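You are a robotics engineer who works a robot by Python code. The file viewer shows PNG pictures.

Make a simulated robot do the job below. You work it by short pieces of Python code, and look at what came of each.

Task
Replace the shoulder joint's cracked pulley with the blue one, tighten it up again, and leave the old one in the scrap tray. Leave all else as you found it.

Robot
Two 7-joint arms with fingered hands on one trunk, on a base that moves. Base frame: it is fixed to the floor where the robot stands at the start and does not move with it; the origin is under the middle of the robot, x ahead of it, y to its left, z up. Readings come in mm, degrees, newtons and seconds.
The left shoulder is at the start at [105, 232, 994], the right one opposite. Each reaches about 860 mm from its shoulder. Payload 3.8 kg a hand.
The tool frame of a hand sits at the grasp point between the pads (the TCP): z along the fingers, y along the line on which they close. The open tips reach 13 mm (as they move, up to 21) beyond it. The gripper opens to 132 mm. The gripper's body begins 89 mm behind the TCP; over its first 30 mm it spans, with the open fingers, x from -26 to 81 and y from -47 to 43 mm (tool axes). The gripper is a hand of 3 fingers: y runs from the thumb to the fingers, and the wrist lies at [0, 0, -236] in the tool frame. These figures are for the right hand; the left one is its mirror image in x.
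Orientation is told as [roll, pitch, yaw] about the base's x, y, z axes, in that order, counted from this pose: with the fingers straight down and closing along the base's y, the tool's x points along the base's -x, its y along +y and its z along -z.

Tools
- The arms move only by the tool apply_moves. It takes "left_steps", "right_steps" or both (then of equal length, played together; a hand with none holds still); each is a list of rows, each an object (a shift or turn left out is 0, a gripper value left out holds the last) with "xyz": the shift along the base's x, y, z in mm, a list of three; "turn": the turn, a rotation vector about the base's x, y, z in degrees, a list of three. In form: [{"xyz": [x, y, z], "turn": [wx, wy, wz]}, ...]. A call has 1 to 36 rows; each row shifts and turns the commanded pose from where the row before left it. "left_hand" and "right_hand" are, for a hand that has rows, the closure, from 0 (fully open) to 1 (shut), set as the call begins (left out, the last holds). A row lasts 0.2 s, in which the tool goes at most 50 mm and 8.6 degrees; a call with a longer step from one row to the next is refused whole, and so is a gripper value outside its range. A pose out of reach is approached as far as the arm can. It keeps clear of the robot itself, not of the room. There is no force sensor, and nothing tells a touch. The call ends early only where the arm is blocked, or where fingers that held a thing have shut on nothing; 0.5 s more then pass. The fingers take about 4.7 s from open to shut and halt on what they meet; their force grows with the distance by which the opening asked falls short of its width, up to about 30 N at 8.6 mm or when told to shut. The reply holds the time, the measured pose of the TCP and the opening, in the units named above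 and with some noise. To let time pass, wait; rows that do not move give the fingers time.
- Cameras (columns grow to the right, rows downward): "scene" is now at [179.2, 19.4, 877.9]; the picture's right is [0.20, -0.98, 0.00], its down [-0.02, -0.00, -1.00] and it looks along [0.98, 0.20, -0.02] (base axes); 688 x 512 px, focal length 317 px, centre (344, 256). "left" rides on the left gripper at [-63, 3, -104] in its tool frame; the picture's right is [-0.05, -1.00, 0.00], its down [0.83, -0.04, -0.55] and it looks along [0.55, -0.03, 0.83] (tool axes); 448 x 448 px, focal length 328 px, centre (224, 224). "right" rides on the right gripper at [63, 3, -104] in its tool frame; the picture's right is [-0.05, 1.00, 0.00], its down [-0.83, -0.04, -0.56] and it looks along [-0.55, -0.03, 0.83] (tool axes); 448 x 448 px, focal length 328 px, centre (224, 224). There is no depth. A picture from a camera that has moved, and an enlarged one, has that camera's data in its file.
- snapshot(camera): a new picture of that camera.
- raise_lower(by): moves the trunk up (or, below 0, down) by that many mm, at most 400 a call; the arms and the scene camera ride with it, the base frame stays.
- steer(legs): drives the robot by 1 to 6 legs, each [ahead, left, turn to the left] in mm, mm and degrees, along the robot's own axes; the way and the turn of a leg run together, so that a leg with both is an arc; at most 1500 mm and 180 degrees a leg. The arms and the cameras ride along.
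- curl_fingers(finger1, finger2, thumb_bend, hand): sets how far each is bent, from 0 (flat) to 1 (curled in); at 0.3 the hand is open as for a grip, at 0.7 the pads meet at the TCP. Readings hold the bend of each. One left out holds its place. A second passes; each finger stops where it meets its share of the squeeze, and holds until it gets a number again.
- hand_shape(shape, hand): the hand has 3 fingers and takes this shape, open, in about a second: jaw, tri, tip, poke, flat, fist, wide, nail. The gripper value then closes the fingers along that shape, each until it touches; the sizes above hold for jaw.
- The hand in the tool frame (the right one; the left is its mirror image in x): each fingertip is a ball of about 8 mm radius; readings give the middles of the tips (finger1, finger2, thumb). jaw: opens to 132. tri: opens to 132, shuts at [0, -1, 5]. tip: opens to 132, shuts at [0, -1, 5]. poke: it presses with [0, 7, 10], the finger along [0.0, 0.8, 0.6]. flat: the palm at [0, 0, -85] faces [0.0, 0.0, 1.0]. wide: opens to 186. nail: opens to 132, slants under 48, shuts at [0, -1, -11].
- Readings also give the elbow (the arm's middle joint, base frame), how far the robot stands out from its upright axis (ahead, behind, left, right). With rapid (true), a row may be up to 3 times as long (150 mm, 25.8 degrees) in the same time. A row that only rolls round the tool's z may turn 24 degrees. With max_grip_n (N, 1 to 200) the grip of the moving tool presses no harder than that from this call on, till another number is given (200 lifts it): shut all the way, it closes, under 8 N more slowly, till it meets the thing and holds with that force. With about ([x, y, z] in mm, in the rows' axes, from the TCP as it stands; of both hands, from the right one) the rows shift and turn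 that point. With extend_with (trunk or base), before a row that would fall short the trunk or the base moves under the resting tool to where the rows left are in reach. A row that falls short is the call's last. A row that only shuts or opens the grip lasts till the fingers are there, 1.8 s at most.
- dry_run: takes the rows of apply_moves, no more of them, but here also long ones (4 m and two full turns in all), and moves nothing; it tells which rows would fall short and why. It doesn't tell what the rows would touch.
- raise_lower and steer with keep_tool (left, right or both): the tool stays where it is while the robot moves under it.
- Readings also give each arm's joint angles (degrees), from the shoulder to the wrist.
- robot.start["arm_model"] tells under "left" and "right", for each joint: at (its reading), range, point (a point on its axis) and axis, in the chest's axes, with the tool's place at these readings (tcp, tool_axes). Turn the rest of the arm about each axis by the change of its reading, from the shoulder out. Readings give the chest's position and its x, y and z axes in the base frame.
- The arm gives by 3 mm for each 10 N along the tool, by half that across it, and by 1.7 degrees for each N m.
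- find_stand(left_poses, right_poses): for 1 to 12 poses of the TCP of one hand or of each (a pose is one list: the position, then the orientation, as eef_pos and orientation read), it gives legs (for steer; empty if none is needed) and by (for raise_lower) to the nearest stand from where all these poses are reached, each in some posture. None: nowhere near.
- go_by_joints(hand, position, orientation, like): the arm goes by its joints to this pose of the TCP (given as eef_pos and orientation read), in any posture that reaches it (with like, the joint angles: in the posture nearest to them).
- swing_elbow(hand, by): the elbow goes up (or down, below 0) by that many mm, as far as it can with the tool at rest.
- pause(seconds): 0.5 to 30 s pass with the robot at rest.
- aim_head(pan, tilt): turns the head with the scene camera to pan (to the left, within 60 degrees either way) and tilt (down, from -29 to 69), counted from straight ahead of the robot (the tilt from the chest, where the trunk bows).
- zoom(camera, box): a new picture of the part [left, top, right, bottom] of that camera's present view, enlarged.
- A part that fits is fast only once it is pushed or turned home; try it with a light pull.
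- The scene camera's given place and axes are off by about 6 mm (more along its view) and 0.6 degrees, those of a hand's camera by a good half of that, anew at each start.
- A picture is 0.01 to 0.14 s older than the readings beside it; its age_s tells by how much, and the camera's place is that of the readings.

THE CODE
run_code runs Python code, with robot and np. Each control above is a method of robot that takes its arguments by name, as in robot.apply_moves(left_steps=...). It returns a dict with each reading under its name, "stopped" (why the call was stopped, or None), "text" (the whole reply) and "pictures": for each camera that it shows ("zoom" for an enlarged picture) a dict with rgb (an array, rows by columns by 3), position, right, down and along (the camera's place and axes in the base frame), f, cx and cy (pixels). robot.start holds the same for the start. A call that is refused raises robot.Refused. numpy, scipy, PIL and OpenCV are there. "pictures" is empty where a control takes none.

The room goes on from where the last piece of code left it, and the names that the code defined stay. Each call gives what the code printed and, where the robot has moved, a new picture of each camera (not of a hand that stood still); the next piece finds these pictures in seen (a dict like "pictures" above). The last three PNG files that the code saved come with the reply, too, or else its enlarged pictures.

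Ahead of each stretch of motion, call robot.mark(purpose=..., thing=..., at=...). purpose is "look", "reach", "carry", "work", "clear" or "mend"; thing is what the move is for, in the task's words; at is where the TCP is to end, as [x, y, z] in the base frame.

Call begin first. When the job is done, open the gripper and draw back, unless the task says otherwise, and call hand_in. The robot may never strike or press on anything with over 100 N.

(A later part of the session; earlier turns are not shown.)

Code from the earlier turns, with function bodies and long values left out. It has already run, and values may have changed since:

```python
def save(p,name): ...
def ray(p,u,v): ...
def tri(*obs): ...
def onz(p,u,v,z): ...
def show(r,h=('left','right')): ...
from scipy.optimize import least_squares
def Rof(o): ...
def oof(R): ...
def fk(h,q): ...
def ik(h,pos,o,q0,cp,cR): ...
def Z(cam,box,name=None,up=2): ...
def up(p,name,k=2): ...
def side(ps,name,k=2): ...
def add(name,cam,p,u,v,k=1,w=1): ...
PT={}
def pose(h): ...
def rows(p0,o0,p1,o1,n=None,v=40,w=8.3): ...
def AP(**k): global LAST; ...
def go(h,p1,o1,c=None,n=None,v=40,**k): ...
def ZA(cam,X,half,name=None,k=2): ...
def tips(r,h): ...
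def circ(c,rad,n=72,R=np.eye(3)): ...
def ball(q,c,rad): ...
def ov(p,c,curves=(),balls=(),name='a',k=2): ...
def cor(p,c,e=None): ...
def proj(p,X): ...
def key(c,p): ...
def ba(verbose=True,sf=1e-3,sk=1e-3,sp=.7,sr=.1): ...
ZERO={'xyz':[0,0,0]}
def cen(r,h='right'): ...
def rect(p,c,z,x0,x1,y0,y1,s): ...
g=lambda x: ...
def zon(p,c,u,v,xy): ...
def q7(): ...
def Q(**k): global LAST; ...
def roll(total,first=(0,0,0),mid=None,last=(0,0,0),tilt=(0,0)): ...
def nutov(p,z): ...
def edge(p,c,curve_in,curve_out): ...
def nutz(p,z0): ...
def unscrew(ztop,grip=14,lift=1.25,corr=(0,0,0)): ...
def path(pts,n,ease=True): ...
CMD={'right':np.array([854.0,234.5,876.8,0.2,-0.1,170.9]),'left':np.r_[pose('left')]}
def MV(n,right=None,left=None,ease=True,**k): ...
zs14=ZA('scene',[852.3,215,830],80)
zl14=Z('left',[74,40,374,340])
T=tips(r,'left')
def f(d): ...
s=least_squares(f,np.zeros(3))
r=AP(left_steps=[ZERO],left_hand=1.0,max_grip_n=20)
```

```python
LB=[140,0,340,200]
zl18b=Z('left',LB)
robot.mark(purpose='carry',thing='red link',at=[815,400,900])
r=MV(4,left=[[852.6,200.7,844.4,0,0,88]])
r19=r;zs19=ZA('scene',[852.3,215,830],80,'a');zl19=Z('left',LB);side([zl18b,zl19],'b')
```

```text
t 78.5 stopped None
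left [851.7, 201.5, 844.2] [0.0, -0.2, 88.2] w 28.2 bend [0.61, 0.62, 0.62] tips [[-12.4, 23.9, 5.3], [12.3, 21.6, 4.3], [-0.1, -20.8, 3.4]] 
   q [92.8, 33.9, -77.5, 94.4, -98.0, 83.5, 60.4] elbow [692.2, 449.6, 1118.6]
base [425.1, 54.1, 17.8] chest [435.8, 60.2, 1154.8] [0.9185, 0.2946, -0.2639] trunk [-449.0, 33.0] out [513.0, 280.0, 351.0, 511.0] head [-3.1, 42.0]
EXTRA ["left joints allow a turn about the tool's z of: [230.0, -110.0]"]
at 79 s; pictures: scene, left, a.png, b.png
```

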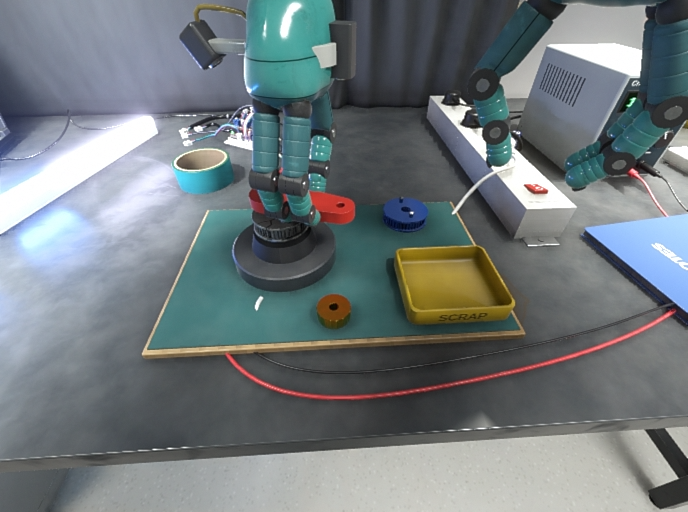

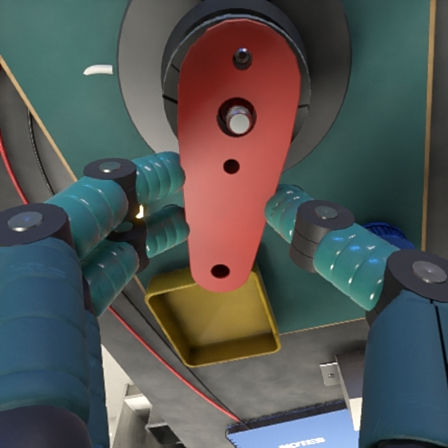

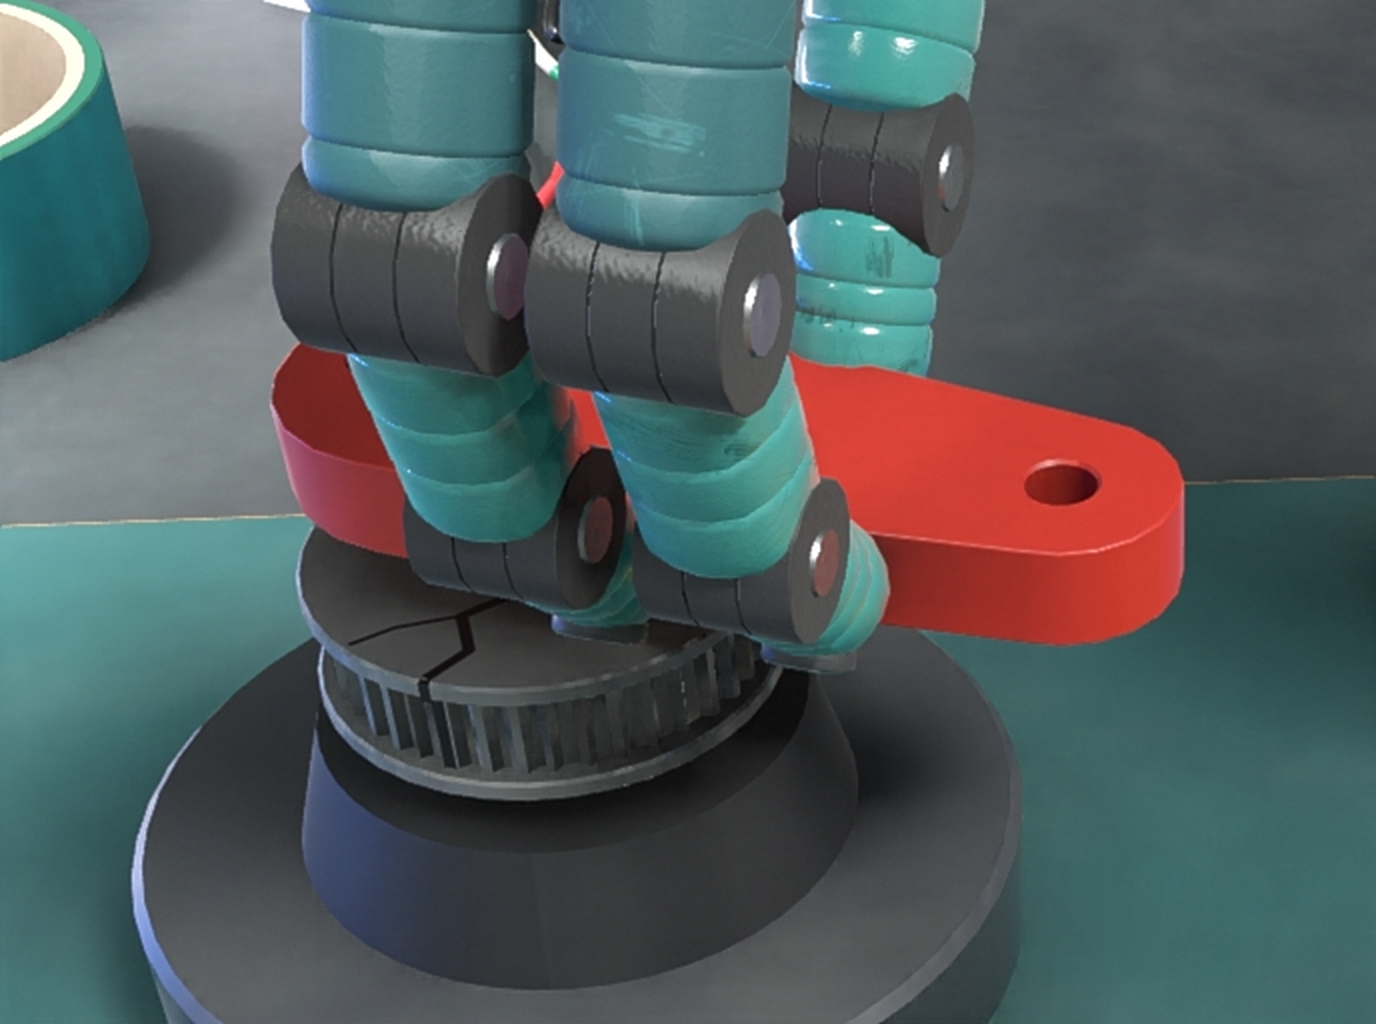

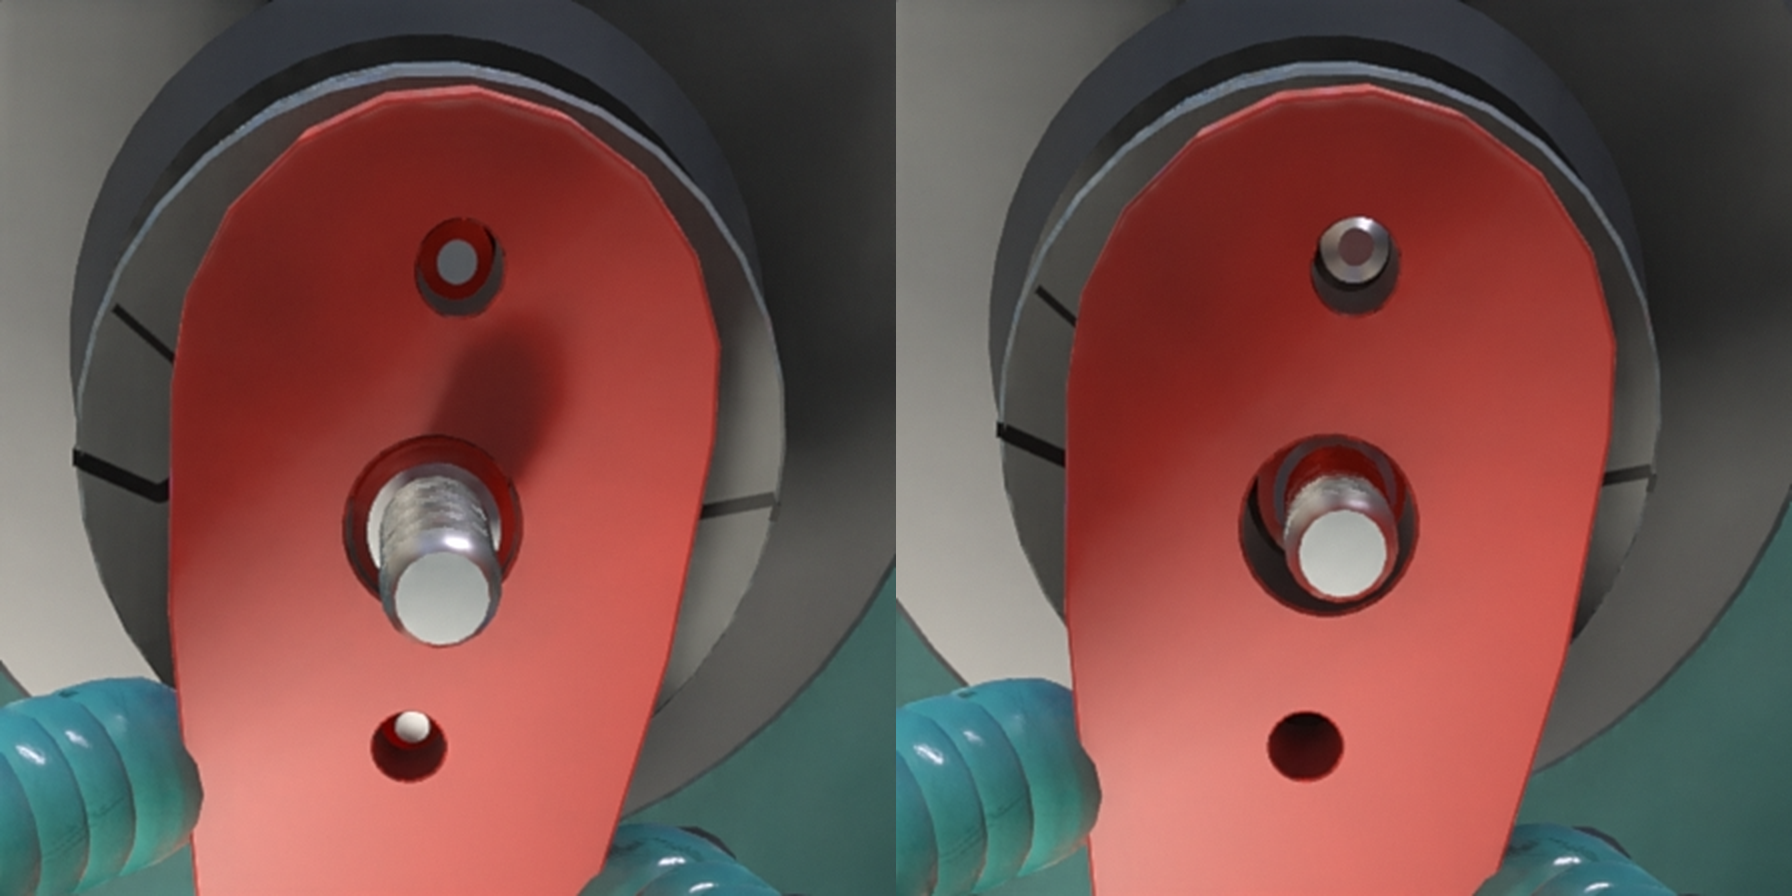

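```python
Ls=[{'xyz':[0,0,d]} for d in (5,7,9)];c=CMD['left']+[0,0,21,0,0,0]
Lw=[[852.6,200.7,890,0,0,88],[850,300,890,0,0,88],[845,425,890,0,0,88]]
Ls+=path([c]+Lw,10)
Rw=[[860,120,900,0,0,162],[854.3,234.5,900,0,0,154],[854.3,234.5,862,0,0,154]]
Rs=[ZERO]*4+path([CMD['right']]+Rw,9)
r=AP(left_steps=Ls,right_steps=Rs,right_hand=.44)
CMD['left']=np.array(Lw[-1],float);CMD['right']=np.array(Rw[-1],float)
r20=r;zs20=ZA('scene',[852.7,235,835],75,'a');zr20=ZA('right',[852.7,235,825],110);zl20=ZA('left',[852.7,235,830],60);side([zr20,zl20],'b')
```

```text
t 81.7 stopped None
left [845.0, 424.7, 890.8] [0.0, -0.2, 88.2] w 28.2 bend [0.61, 0.62, 0.62] tips [[-12.4, 23.9, 5.3], [12.3, 21.6, 4.3], [-0.1, -20.8, 3.4]] 
   q [88.7, 63.1, -72.3, 96.2, -90.6, 83.9, 32.9] elbow [587.4, 568.8, 1159.8]
right [853.6, 234.1, 860.9] [0.0, 0.0, 153.8] w 73.8 bend [0.48, 0.48, 0.48] tips [[12.0, 44.3, 6.0], [-12.0, 43.6, 6.1], [0.4, -46.7, 4.1]] 
   q [105.5, 27.8, -88.7, 85.8, 93.6, -75.2, -146.7] elbow [859.8, -55.8, 1170.8]
base [425.1, 54.1, 17.8] chest [436.6, 59.9, 1152.5] [0.9176, 0.2942, -0.2673] trunk [-449.0, 33.0] out [575.0, 280.0, 508.0, 315.0] head [-3.1, 42.0]
EXTRA ["left joints allow a turn about the tool's z of: [200.0, -140.0]", "right joints allow a turn about the tool's z of: [320.0, -20.0]"]
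at 82 s; pictures: scene, right, left, a.png, b.png
```

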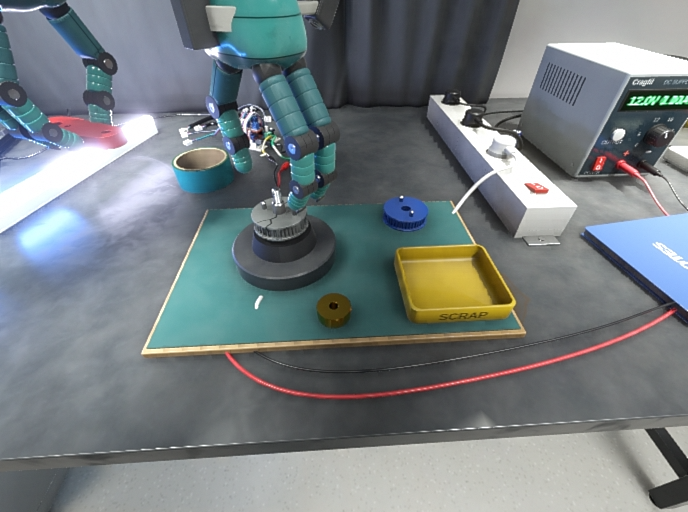

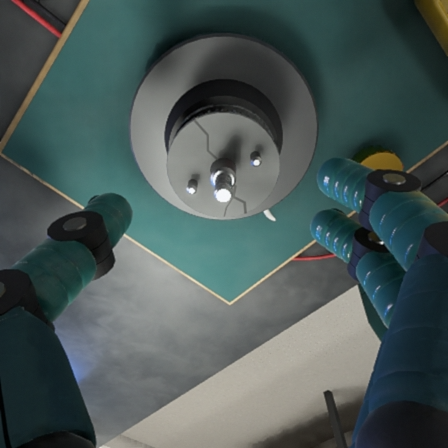

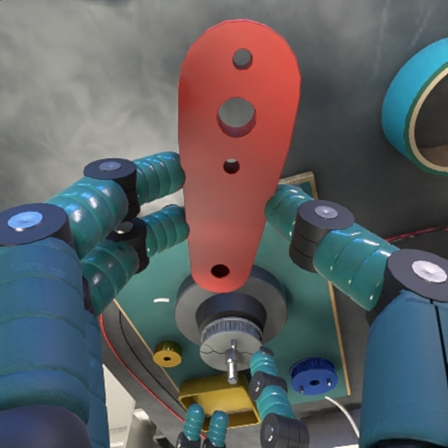

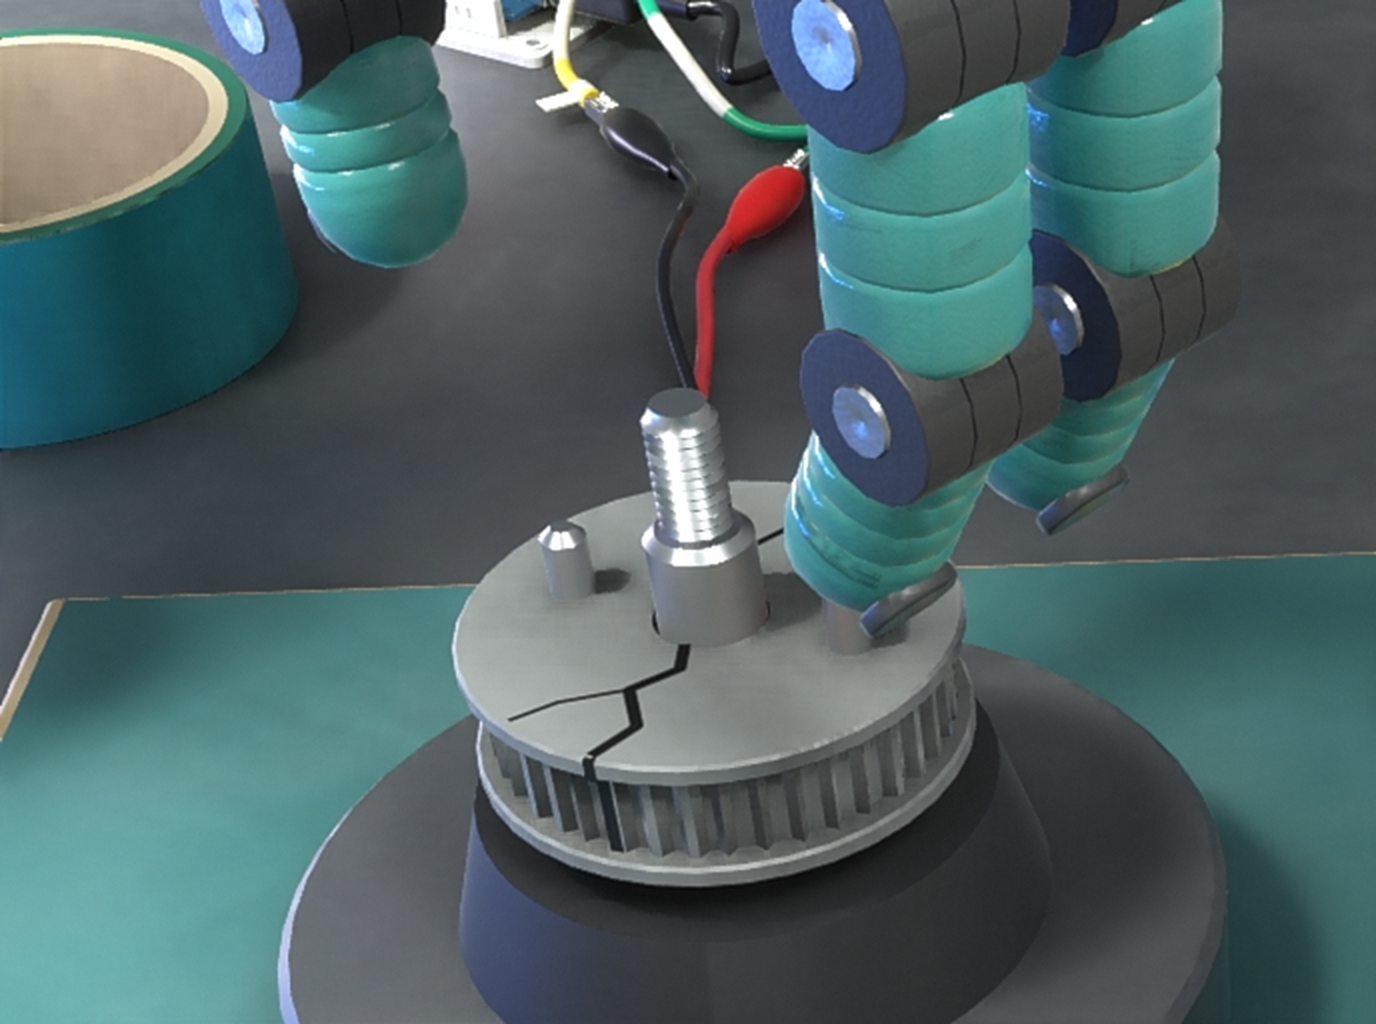

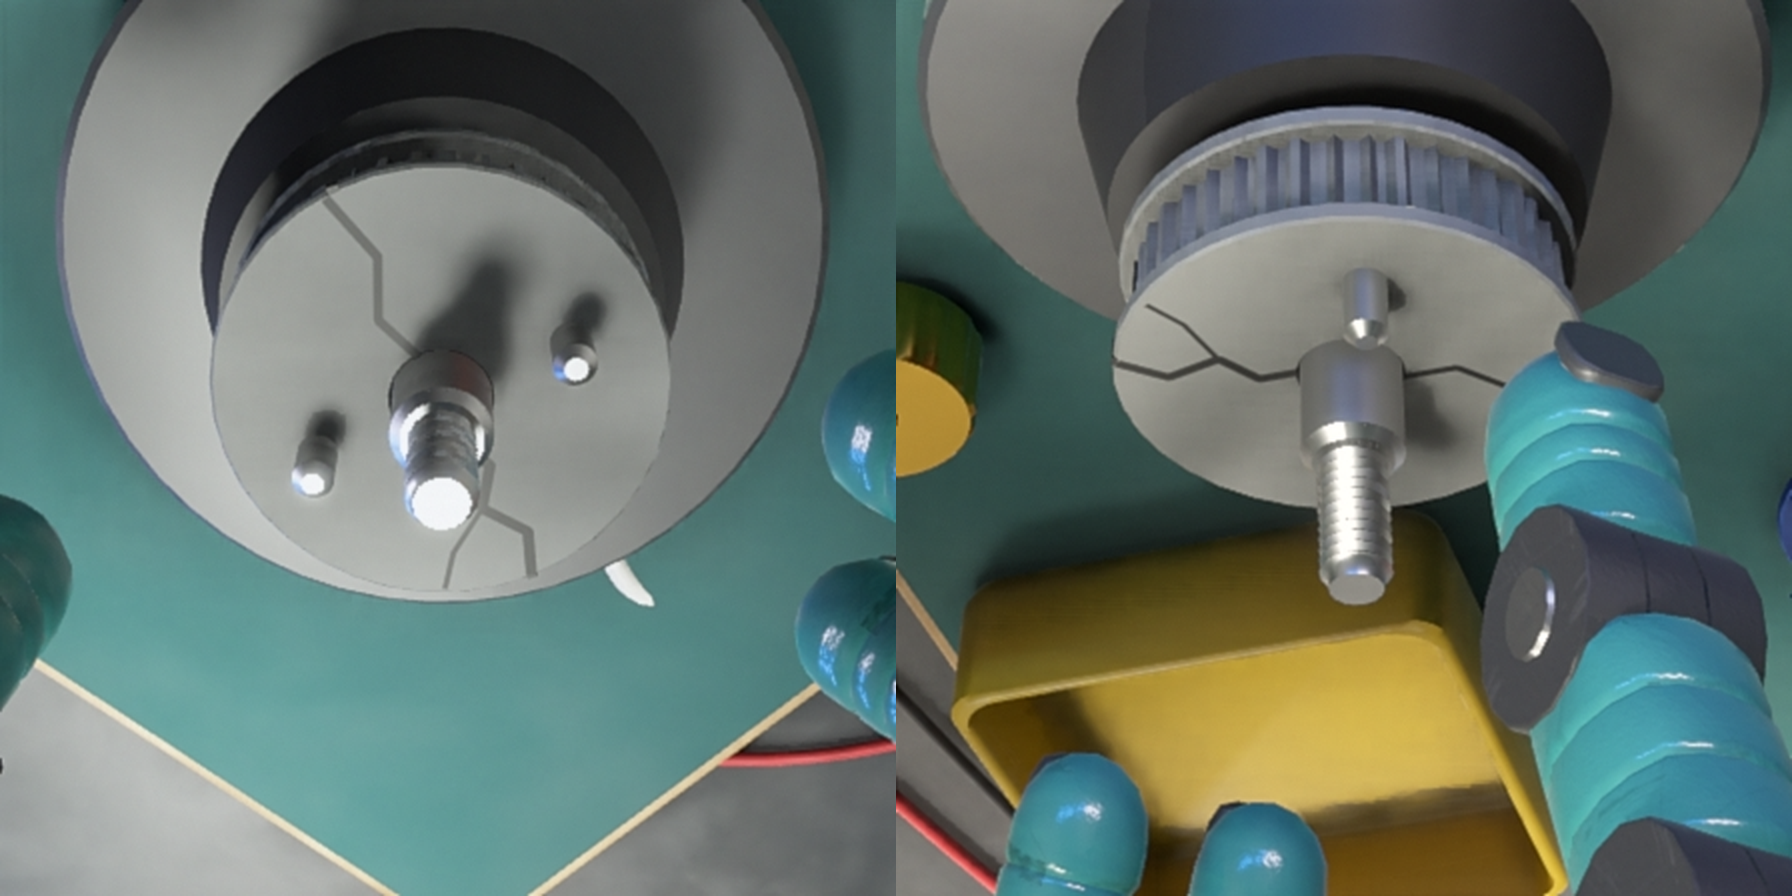

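```python
q=cor(zr20,'r');A,B=onz(q,576/2,368/2,829.6),onz(q,313/2,484/2,829.6);print(A,B,(A+B)/2,np.degrees(np.arctan2(*(B-A)[1::-1])),onz(q,442/2,502/2,848.2))
print(tri((cor(zs20,'s'),677/2,403/2),(q,442/2,502/2),(cor(zl20,'l'),461/2,587/2)))
robot.mark(purpose='reach',thing='cracked pulley',at=[854,234.5,823])
r=MV(5,right=[[854.2,234.6,823.2,0,0,154]])
r=AP(right_steps=[ZERO],right_hand=1.0,max_grip_n=12);cen(r)
r21=r;zs21=ZA('scene',[852.7,235,825],75,'a');zr21=Z('right',[104,90,344,330]);zl21=ZA('left',[852.7,235,825],60);side([zr21,zl21],'b')
```

```text
[856.32489629 216.73527189 829.6       ] [858.22640738 250.44927661 829.6       ] [857.27565184 233.59227425 829.6       ] 86.7718680778216 [857.5893968  233.39119322 848.2       ]
(array([855. , 234.9, 846.5]), array([1.2, 1.8, 1.2]))
t 83.0 stopped None
right [853.7, 233.2, 822.9] [0.1, 0.0, 153.7] w 73.8 bend [0.48, 0.48, 0.48] tips [[12.0, 44.3, 6.0], [-12.0, 43.6, 6.1], [0.4, -46.7, 4.1]] 
   q [101.9, 25.9, -90.3, 83.7, 90.4, -72.7, -147.0] elbow [856.5, -51.0, 1147.8]
base [425.1, 54.1, 17.8] chest [436.6, 59.8, 1152.4] [0.9176, 0.2942, -0.2674] trunk [-449.0, 33.0] out [575.0, 280.0, 508.0, 314.0] head [-3.1, 42.0]
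EXTRA ["right joints allow a turn about the tool's z of: [320.0, -20.0]"]
t 84.9 stopped None
right [854.4, 234.8, 822.2] [0.0, 0.0, 153.7] w 49.1 bend [0.55, 0.56, 0.55] tips [[11.4, 31.4, 4.8], [-12.0, 32.1, 5.3], [0.3, -33.4, 3.8]] 
   q [101.9, 25.9, -90.3, 83.5, 90.4, -72.7, -147.0] elbow [856.5, -51.0, 1147.8]
base [425.1, 54.1, 17.8] chest [436.7, 59.9, 1152.4] [0.9175, 0.2942, -0.2674] trunk [-449.0, 33.0] out [575.0, 280.0, 508.0, 314.0] head [-3.1, 42.0]
EXTRA ["right joints allow a turn about the tool's z of: [320.0, -20.0]"]
centre tool [-1.24  0.22] rad 33.65 world [853.19 235.16 817.7 ]
at 85 s; pictures: scene, right, a.png, b.png
```

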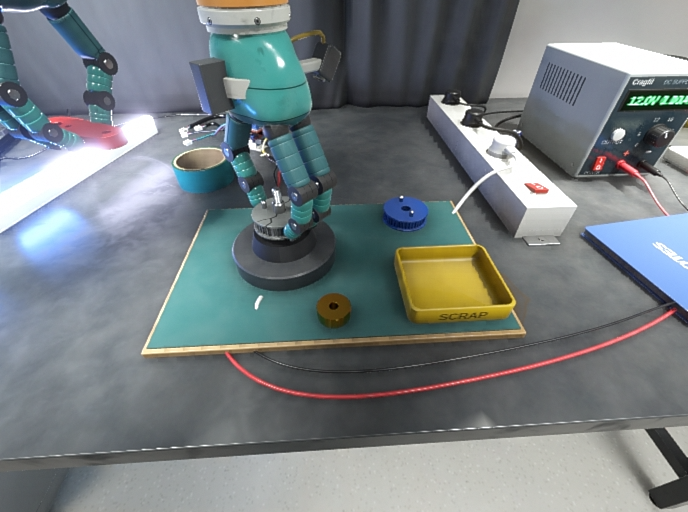

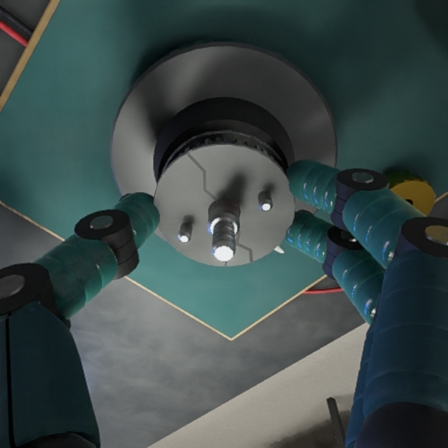

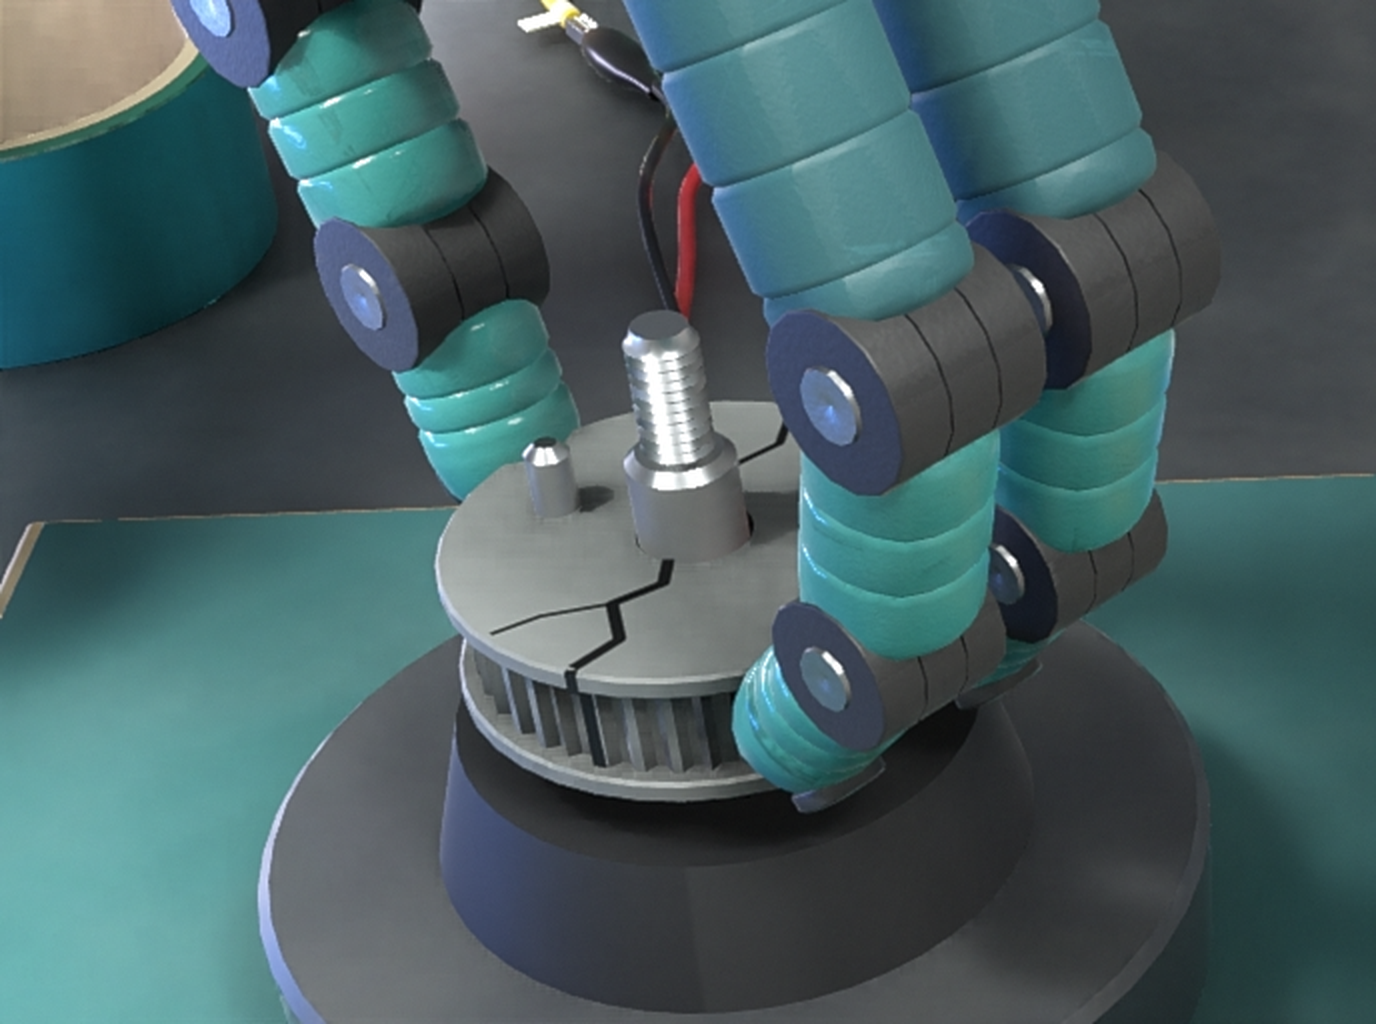

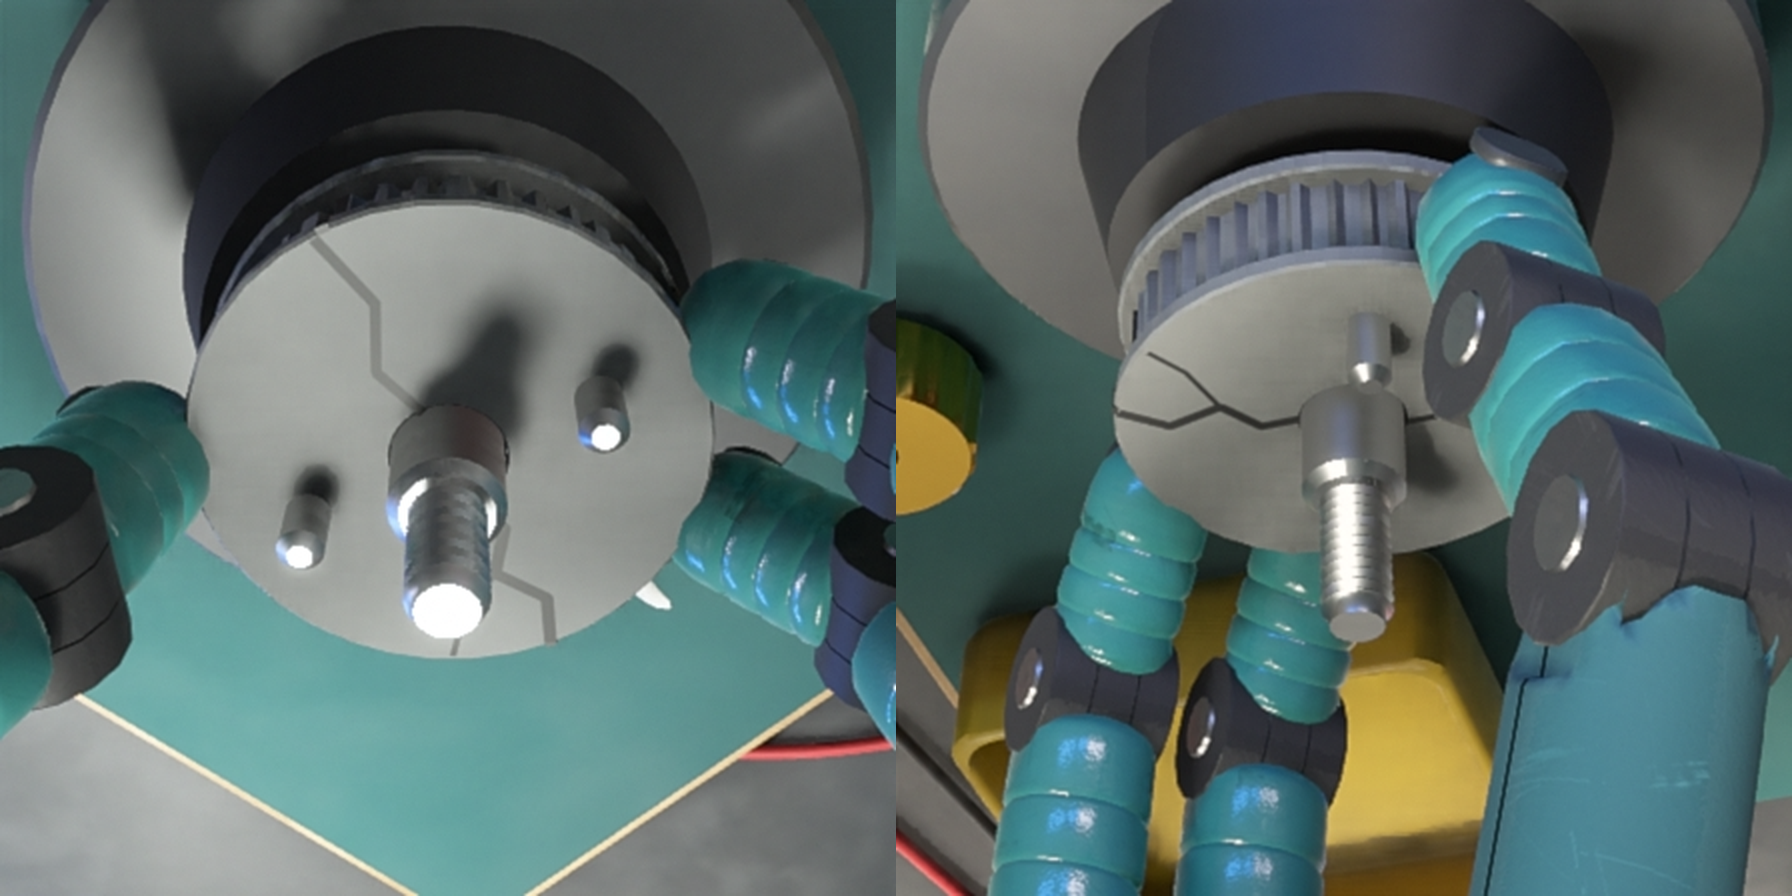

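```python
robot.mark(purpose='carry',thing='cracked pulley to the scrap tray',at=[850,62,783])
Rs=[{'xyz':[0,0,d]} for d in (3,5,7,9,11,15)];c=CMD['right']+[0,0,50,0,0,0]
Rw=[[854.2,234.6,893,0,0,154],[852,140,885,0,0,154],[850.4,61.8,860,0,0,154],[850.4,61.8,806,0,0,154]]
r=AP(right_steps=Rs+path([c]+Rw,9));CMD['right']=np.array(Rw[-1],float);cen(r)
r22=r;zs22=ZA('scene',[848,60,790],95,'a');zr22=Z('right',[44,20,404,380],'b');zs22j=Z('scene',[216,170,346,267],'c')
```

```text
t 88.3 stopped None
right [851.2, 62.4, 804.5] [0.1, 0.0, 153.7] w 47.4 bend [0.56, 0.56, 0.55] tips [[11.9, 30.5, 5.0], [-11.7, 30.8, 4.9], [-0.2, -32.9, 3.8]] 
   q [95.1, 53.7, -94.5, 113.7, 81.1, -67.5, -143.9] elbow [867.4, -209.9, 1155.9]
base [425.1, 54.1, 17.8] chest [435.6, 59.3, 1154.7] [0.9184, 0.2945, -0.2641] trunk [-449.0, 33.0] out [575.0, 280.0, 508.0, 462.0] head [-3.1, 42.0]
EXTRA ["right joints allow a turn about the tool's z of: [320.0, -30.0]"]
centre tool [-0.29 -0.03] rad 32.87 world [850.95  62.55 800.  ]
at 88 s; pictures: scene, right, a.png, b.png, c.png
```

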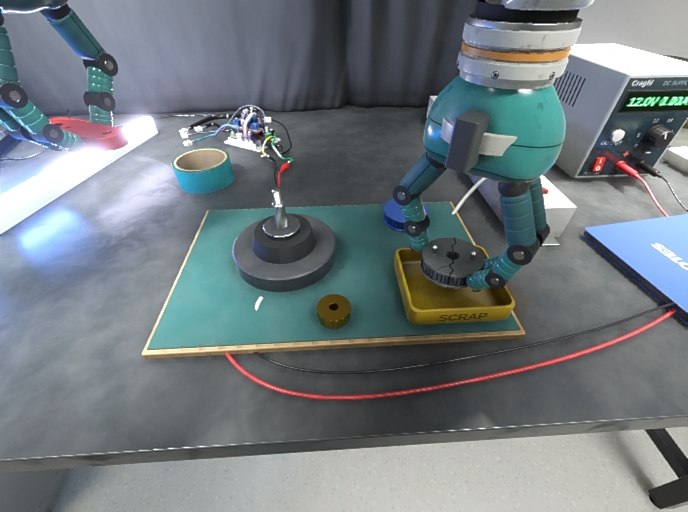

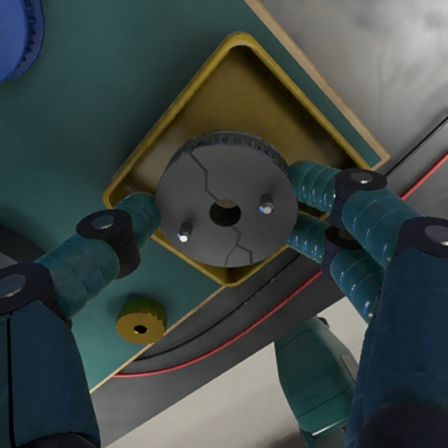

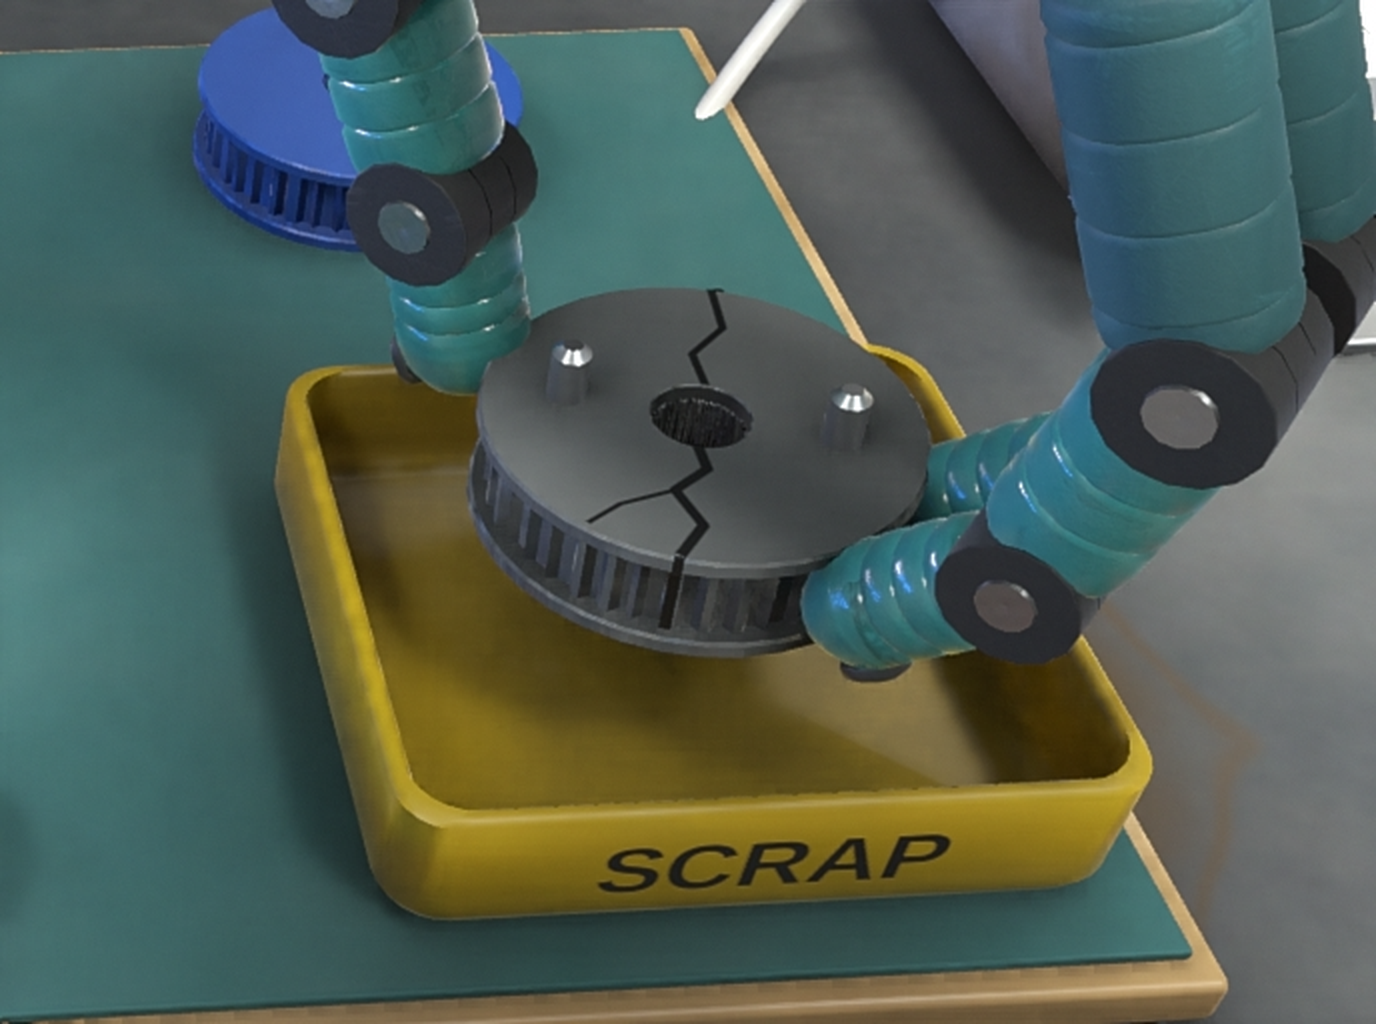

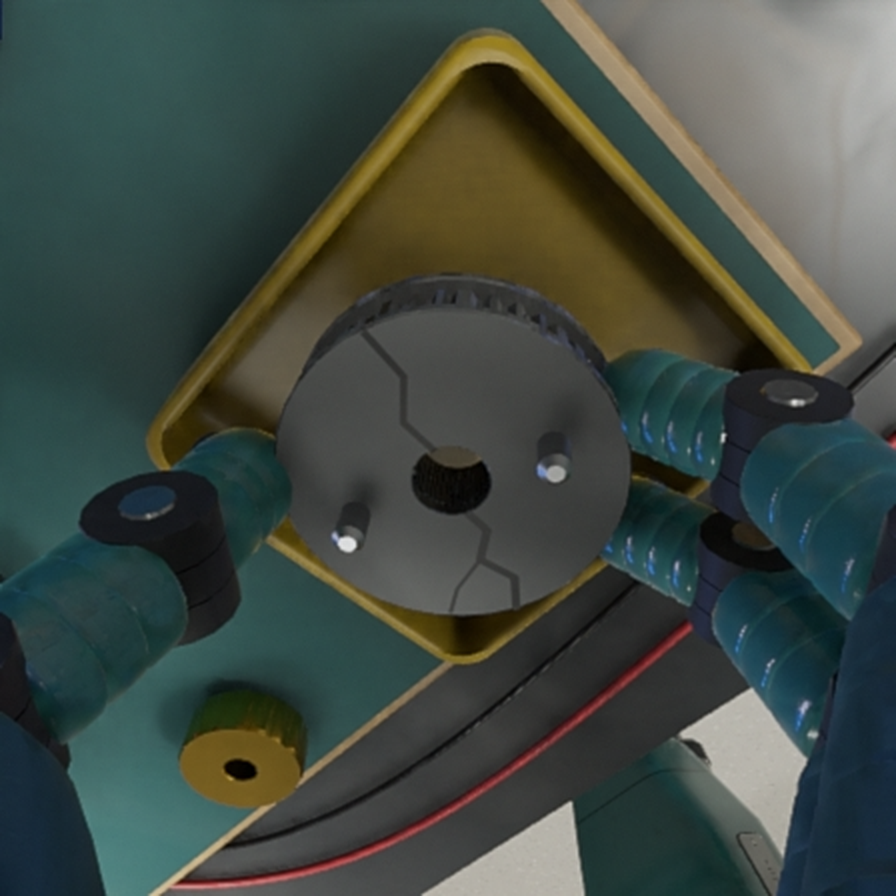

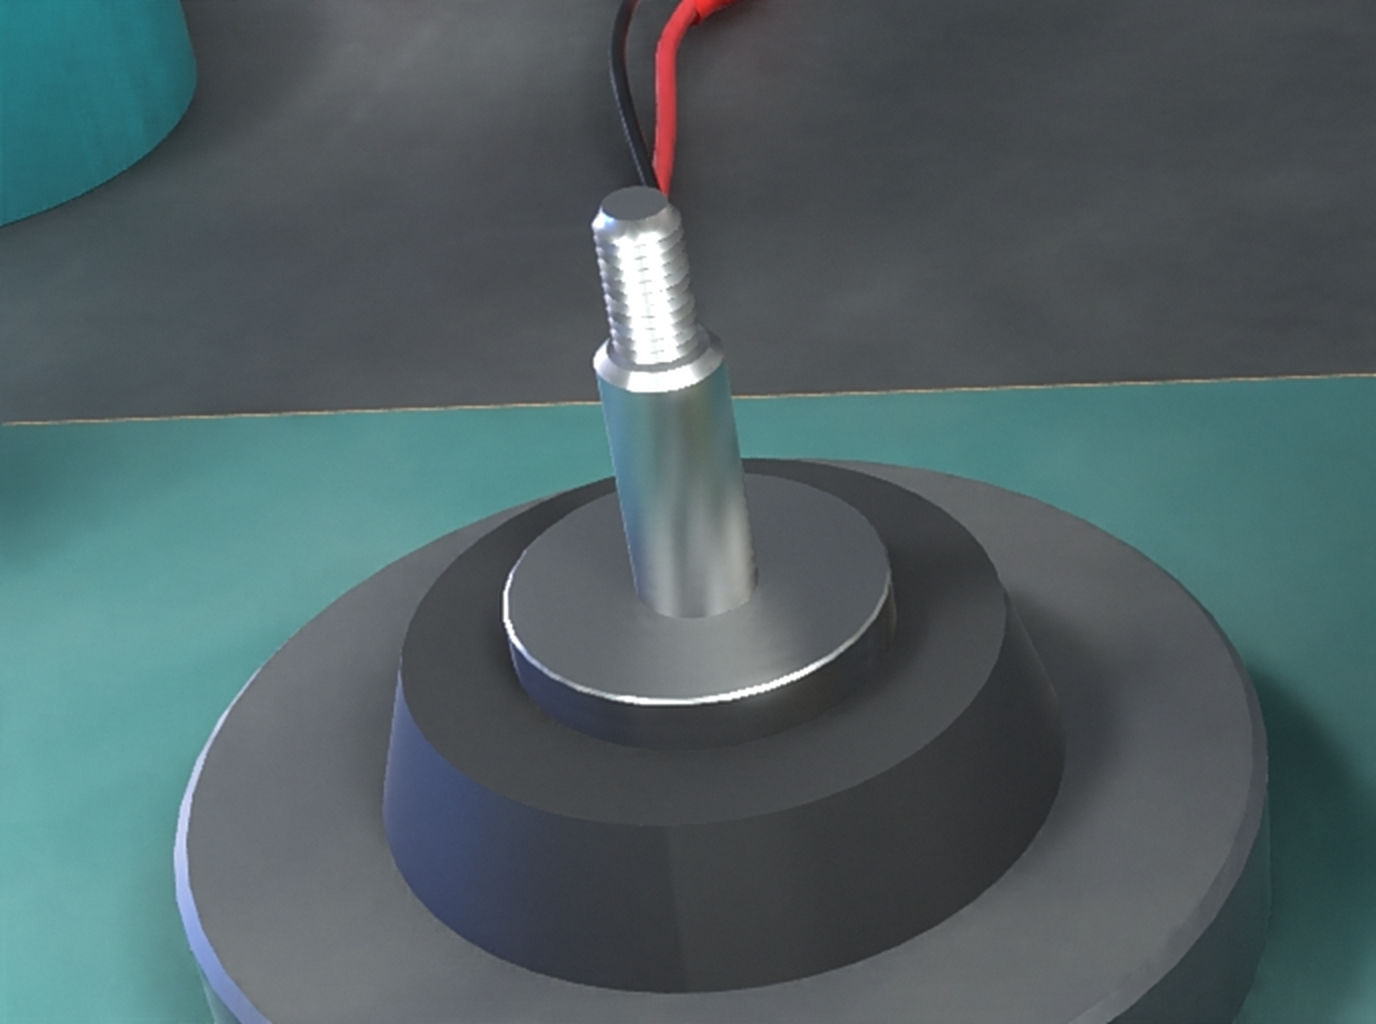

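```python
qs=cor(zs22,'s')
TC={n:onz(qs,u/2,v/2,783.5) for n,(u,v) in dict(FL=(300,373),FR=(905,352),NR=(1148,780),NL=(425,822)).items()}
print(TC,np.mean(list(TC.values()),0))
ref=[(TC['FL'],148,447),(TC['FR'],490,30),(TC['NL'],465,663),(onz(qs,1189/2,955/2,761),841,349),(np.array([784.2,159,777.6]),240,770)]
def f(d):
    q=cor(zr22,'r');q['position']=q['position']+d
    return np.ravel([(proj(q,X)-np.array([u,v])/2)*150/q['f'] for X,u,v in ref])
s=least_squares(f,np.zeros(3));print(s.x,s.fun.round(1))
q=cor(zr22,'r');q['position']=q['position']+s.x
for a_,b_ in(((701,416),(451,480)),((573,344),(347,543)),((853,388),(555,473))): print(tri((qs,a_[0]/2,a_[1]/2),(q,b_[0]/2,b_[1]/2)))
```

```text
{'FL': array([870.90533392, 113.96510282, 783.5       ]), 'FR': array([898.01389449,  28.32524283, 783.5       ]), 'NR': array([821.76886768,   3.79392802, 783.5       ]), 'NL': array([793.06496843,  88.26069689, 783.5       ])} [845.93826613  58.58624264 783.5       ]
[-5.09883517  1.25184505  0.21487659] [-0.9 -0.3  0.6  0.5  0.7  0.4 -0.4 -0.6 -0.1 -0.2]
(array([849.3,  61.9, 806. ]), array([0.1, 0.1]))
(array([851. ,  79.3, 813. ]), array([0., 0.]))
(array([848.3,  45.7, 815.3]), array([0.1, 0.1]))
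at 88 s; pictures: none, as the robot has not moved
```

```python
r=MV(4,right=[[849.0,62.0,784.3,0,0,154]])
zs23=ZA('scene',[848,60,780],95,'a')
r=AP(right_steps=[ZERO],right_hand=.57)
zs24=ZA('scene',[848,60,780],95,'b')
```

```text
t 89.4 stopped None
right [848.9, 60.9, 783.6] [0.1, 0.0, 153.7] w 47.4 bend [0.56, 0.56, 0.55] tips [[11.9, 30.5, 5.0], [-11.7, 30.8, 4.9], [-0.2, -32.9, 3.8]] 
   q [93.0, 52.4, -95.4, 112.4, 78.7, -66.1, -143.6] elbow [869.9, -208.1, 1146.3]
base [425.1, 54.1, 17.8] chest [435.6, 59.3, 1154.7] [0.9184, 0.2945, -0.2642] trunk [-449.0, 33.0] out [575.0, 280.0, 508.0, 460.0] head [-3.1, 42.0]
EXTRA ["right joints allow a turn about the tool's z of: [320.0, -30.0]"]
t 90.7 stopped None
right [849.1, 61.1, 784.0] [0.1, 0.0, 153.7] w 55.6 bend [0.53, 0.54, 0.53] tips [[11.7, 36.3, 4.8], [-12.4, 35.0, 4.3], [-0.1, -37.5, 3.3]] 
   q [93.0, 52.4, -95.4, 112.4, 78.7, -66.2, -143.6] elbow [869.0, -206.7, 1144.2]
base [425.1, 54.1, 17.8] chest [435.6, 59.3, 1154.7] [0.9184, 0.2945, -0.2641] trunk [-449.0, 33.0] out [575.0, 280.0, 508.0, 460.0] head [-3.1, 42.0]
EXTRA ["right joints allow a turn about the tool's z of: [320.0, -30.0]"]
at 91 s; pictures: scene, right, a.png, b.png
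```

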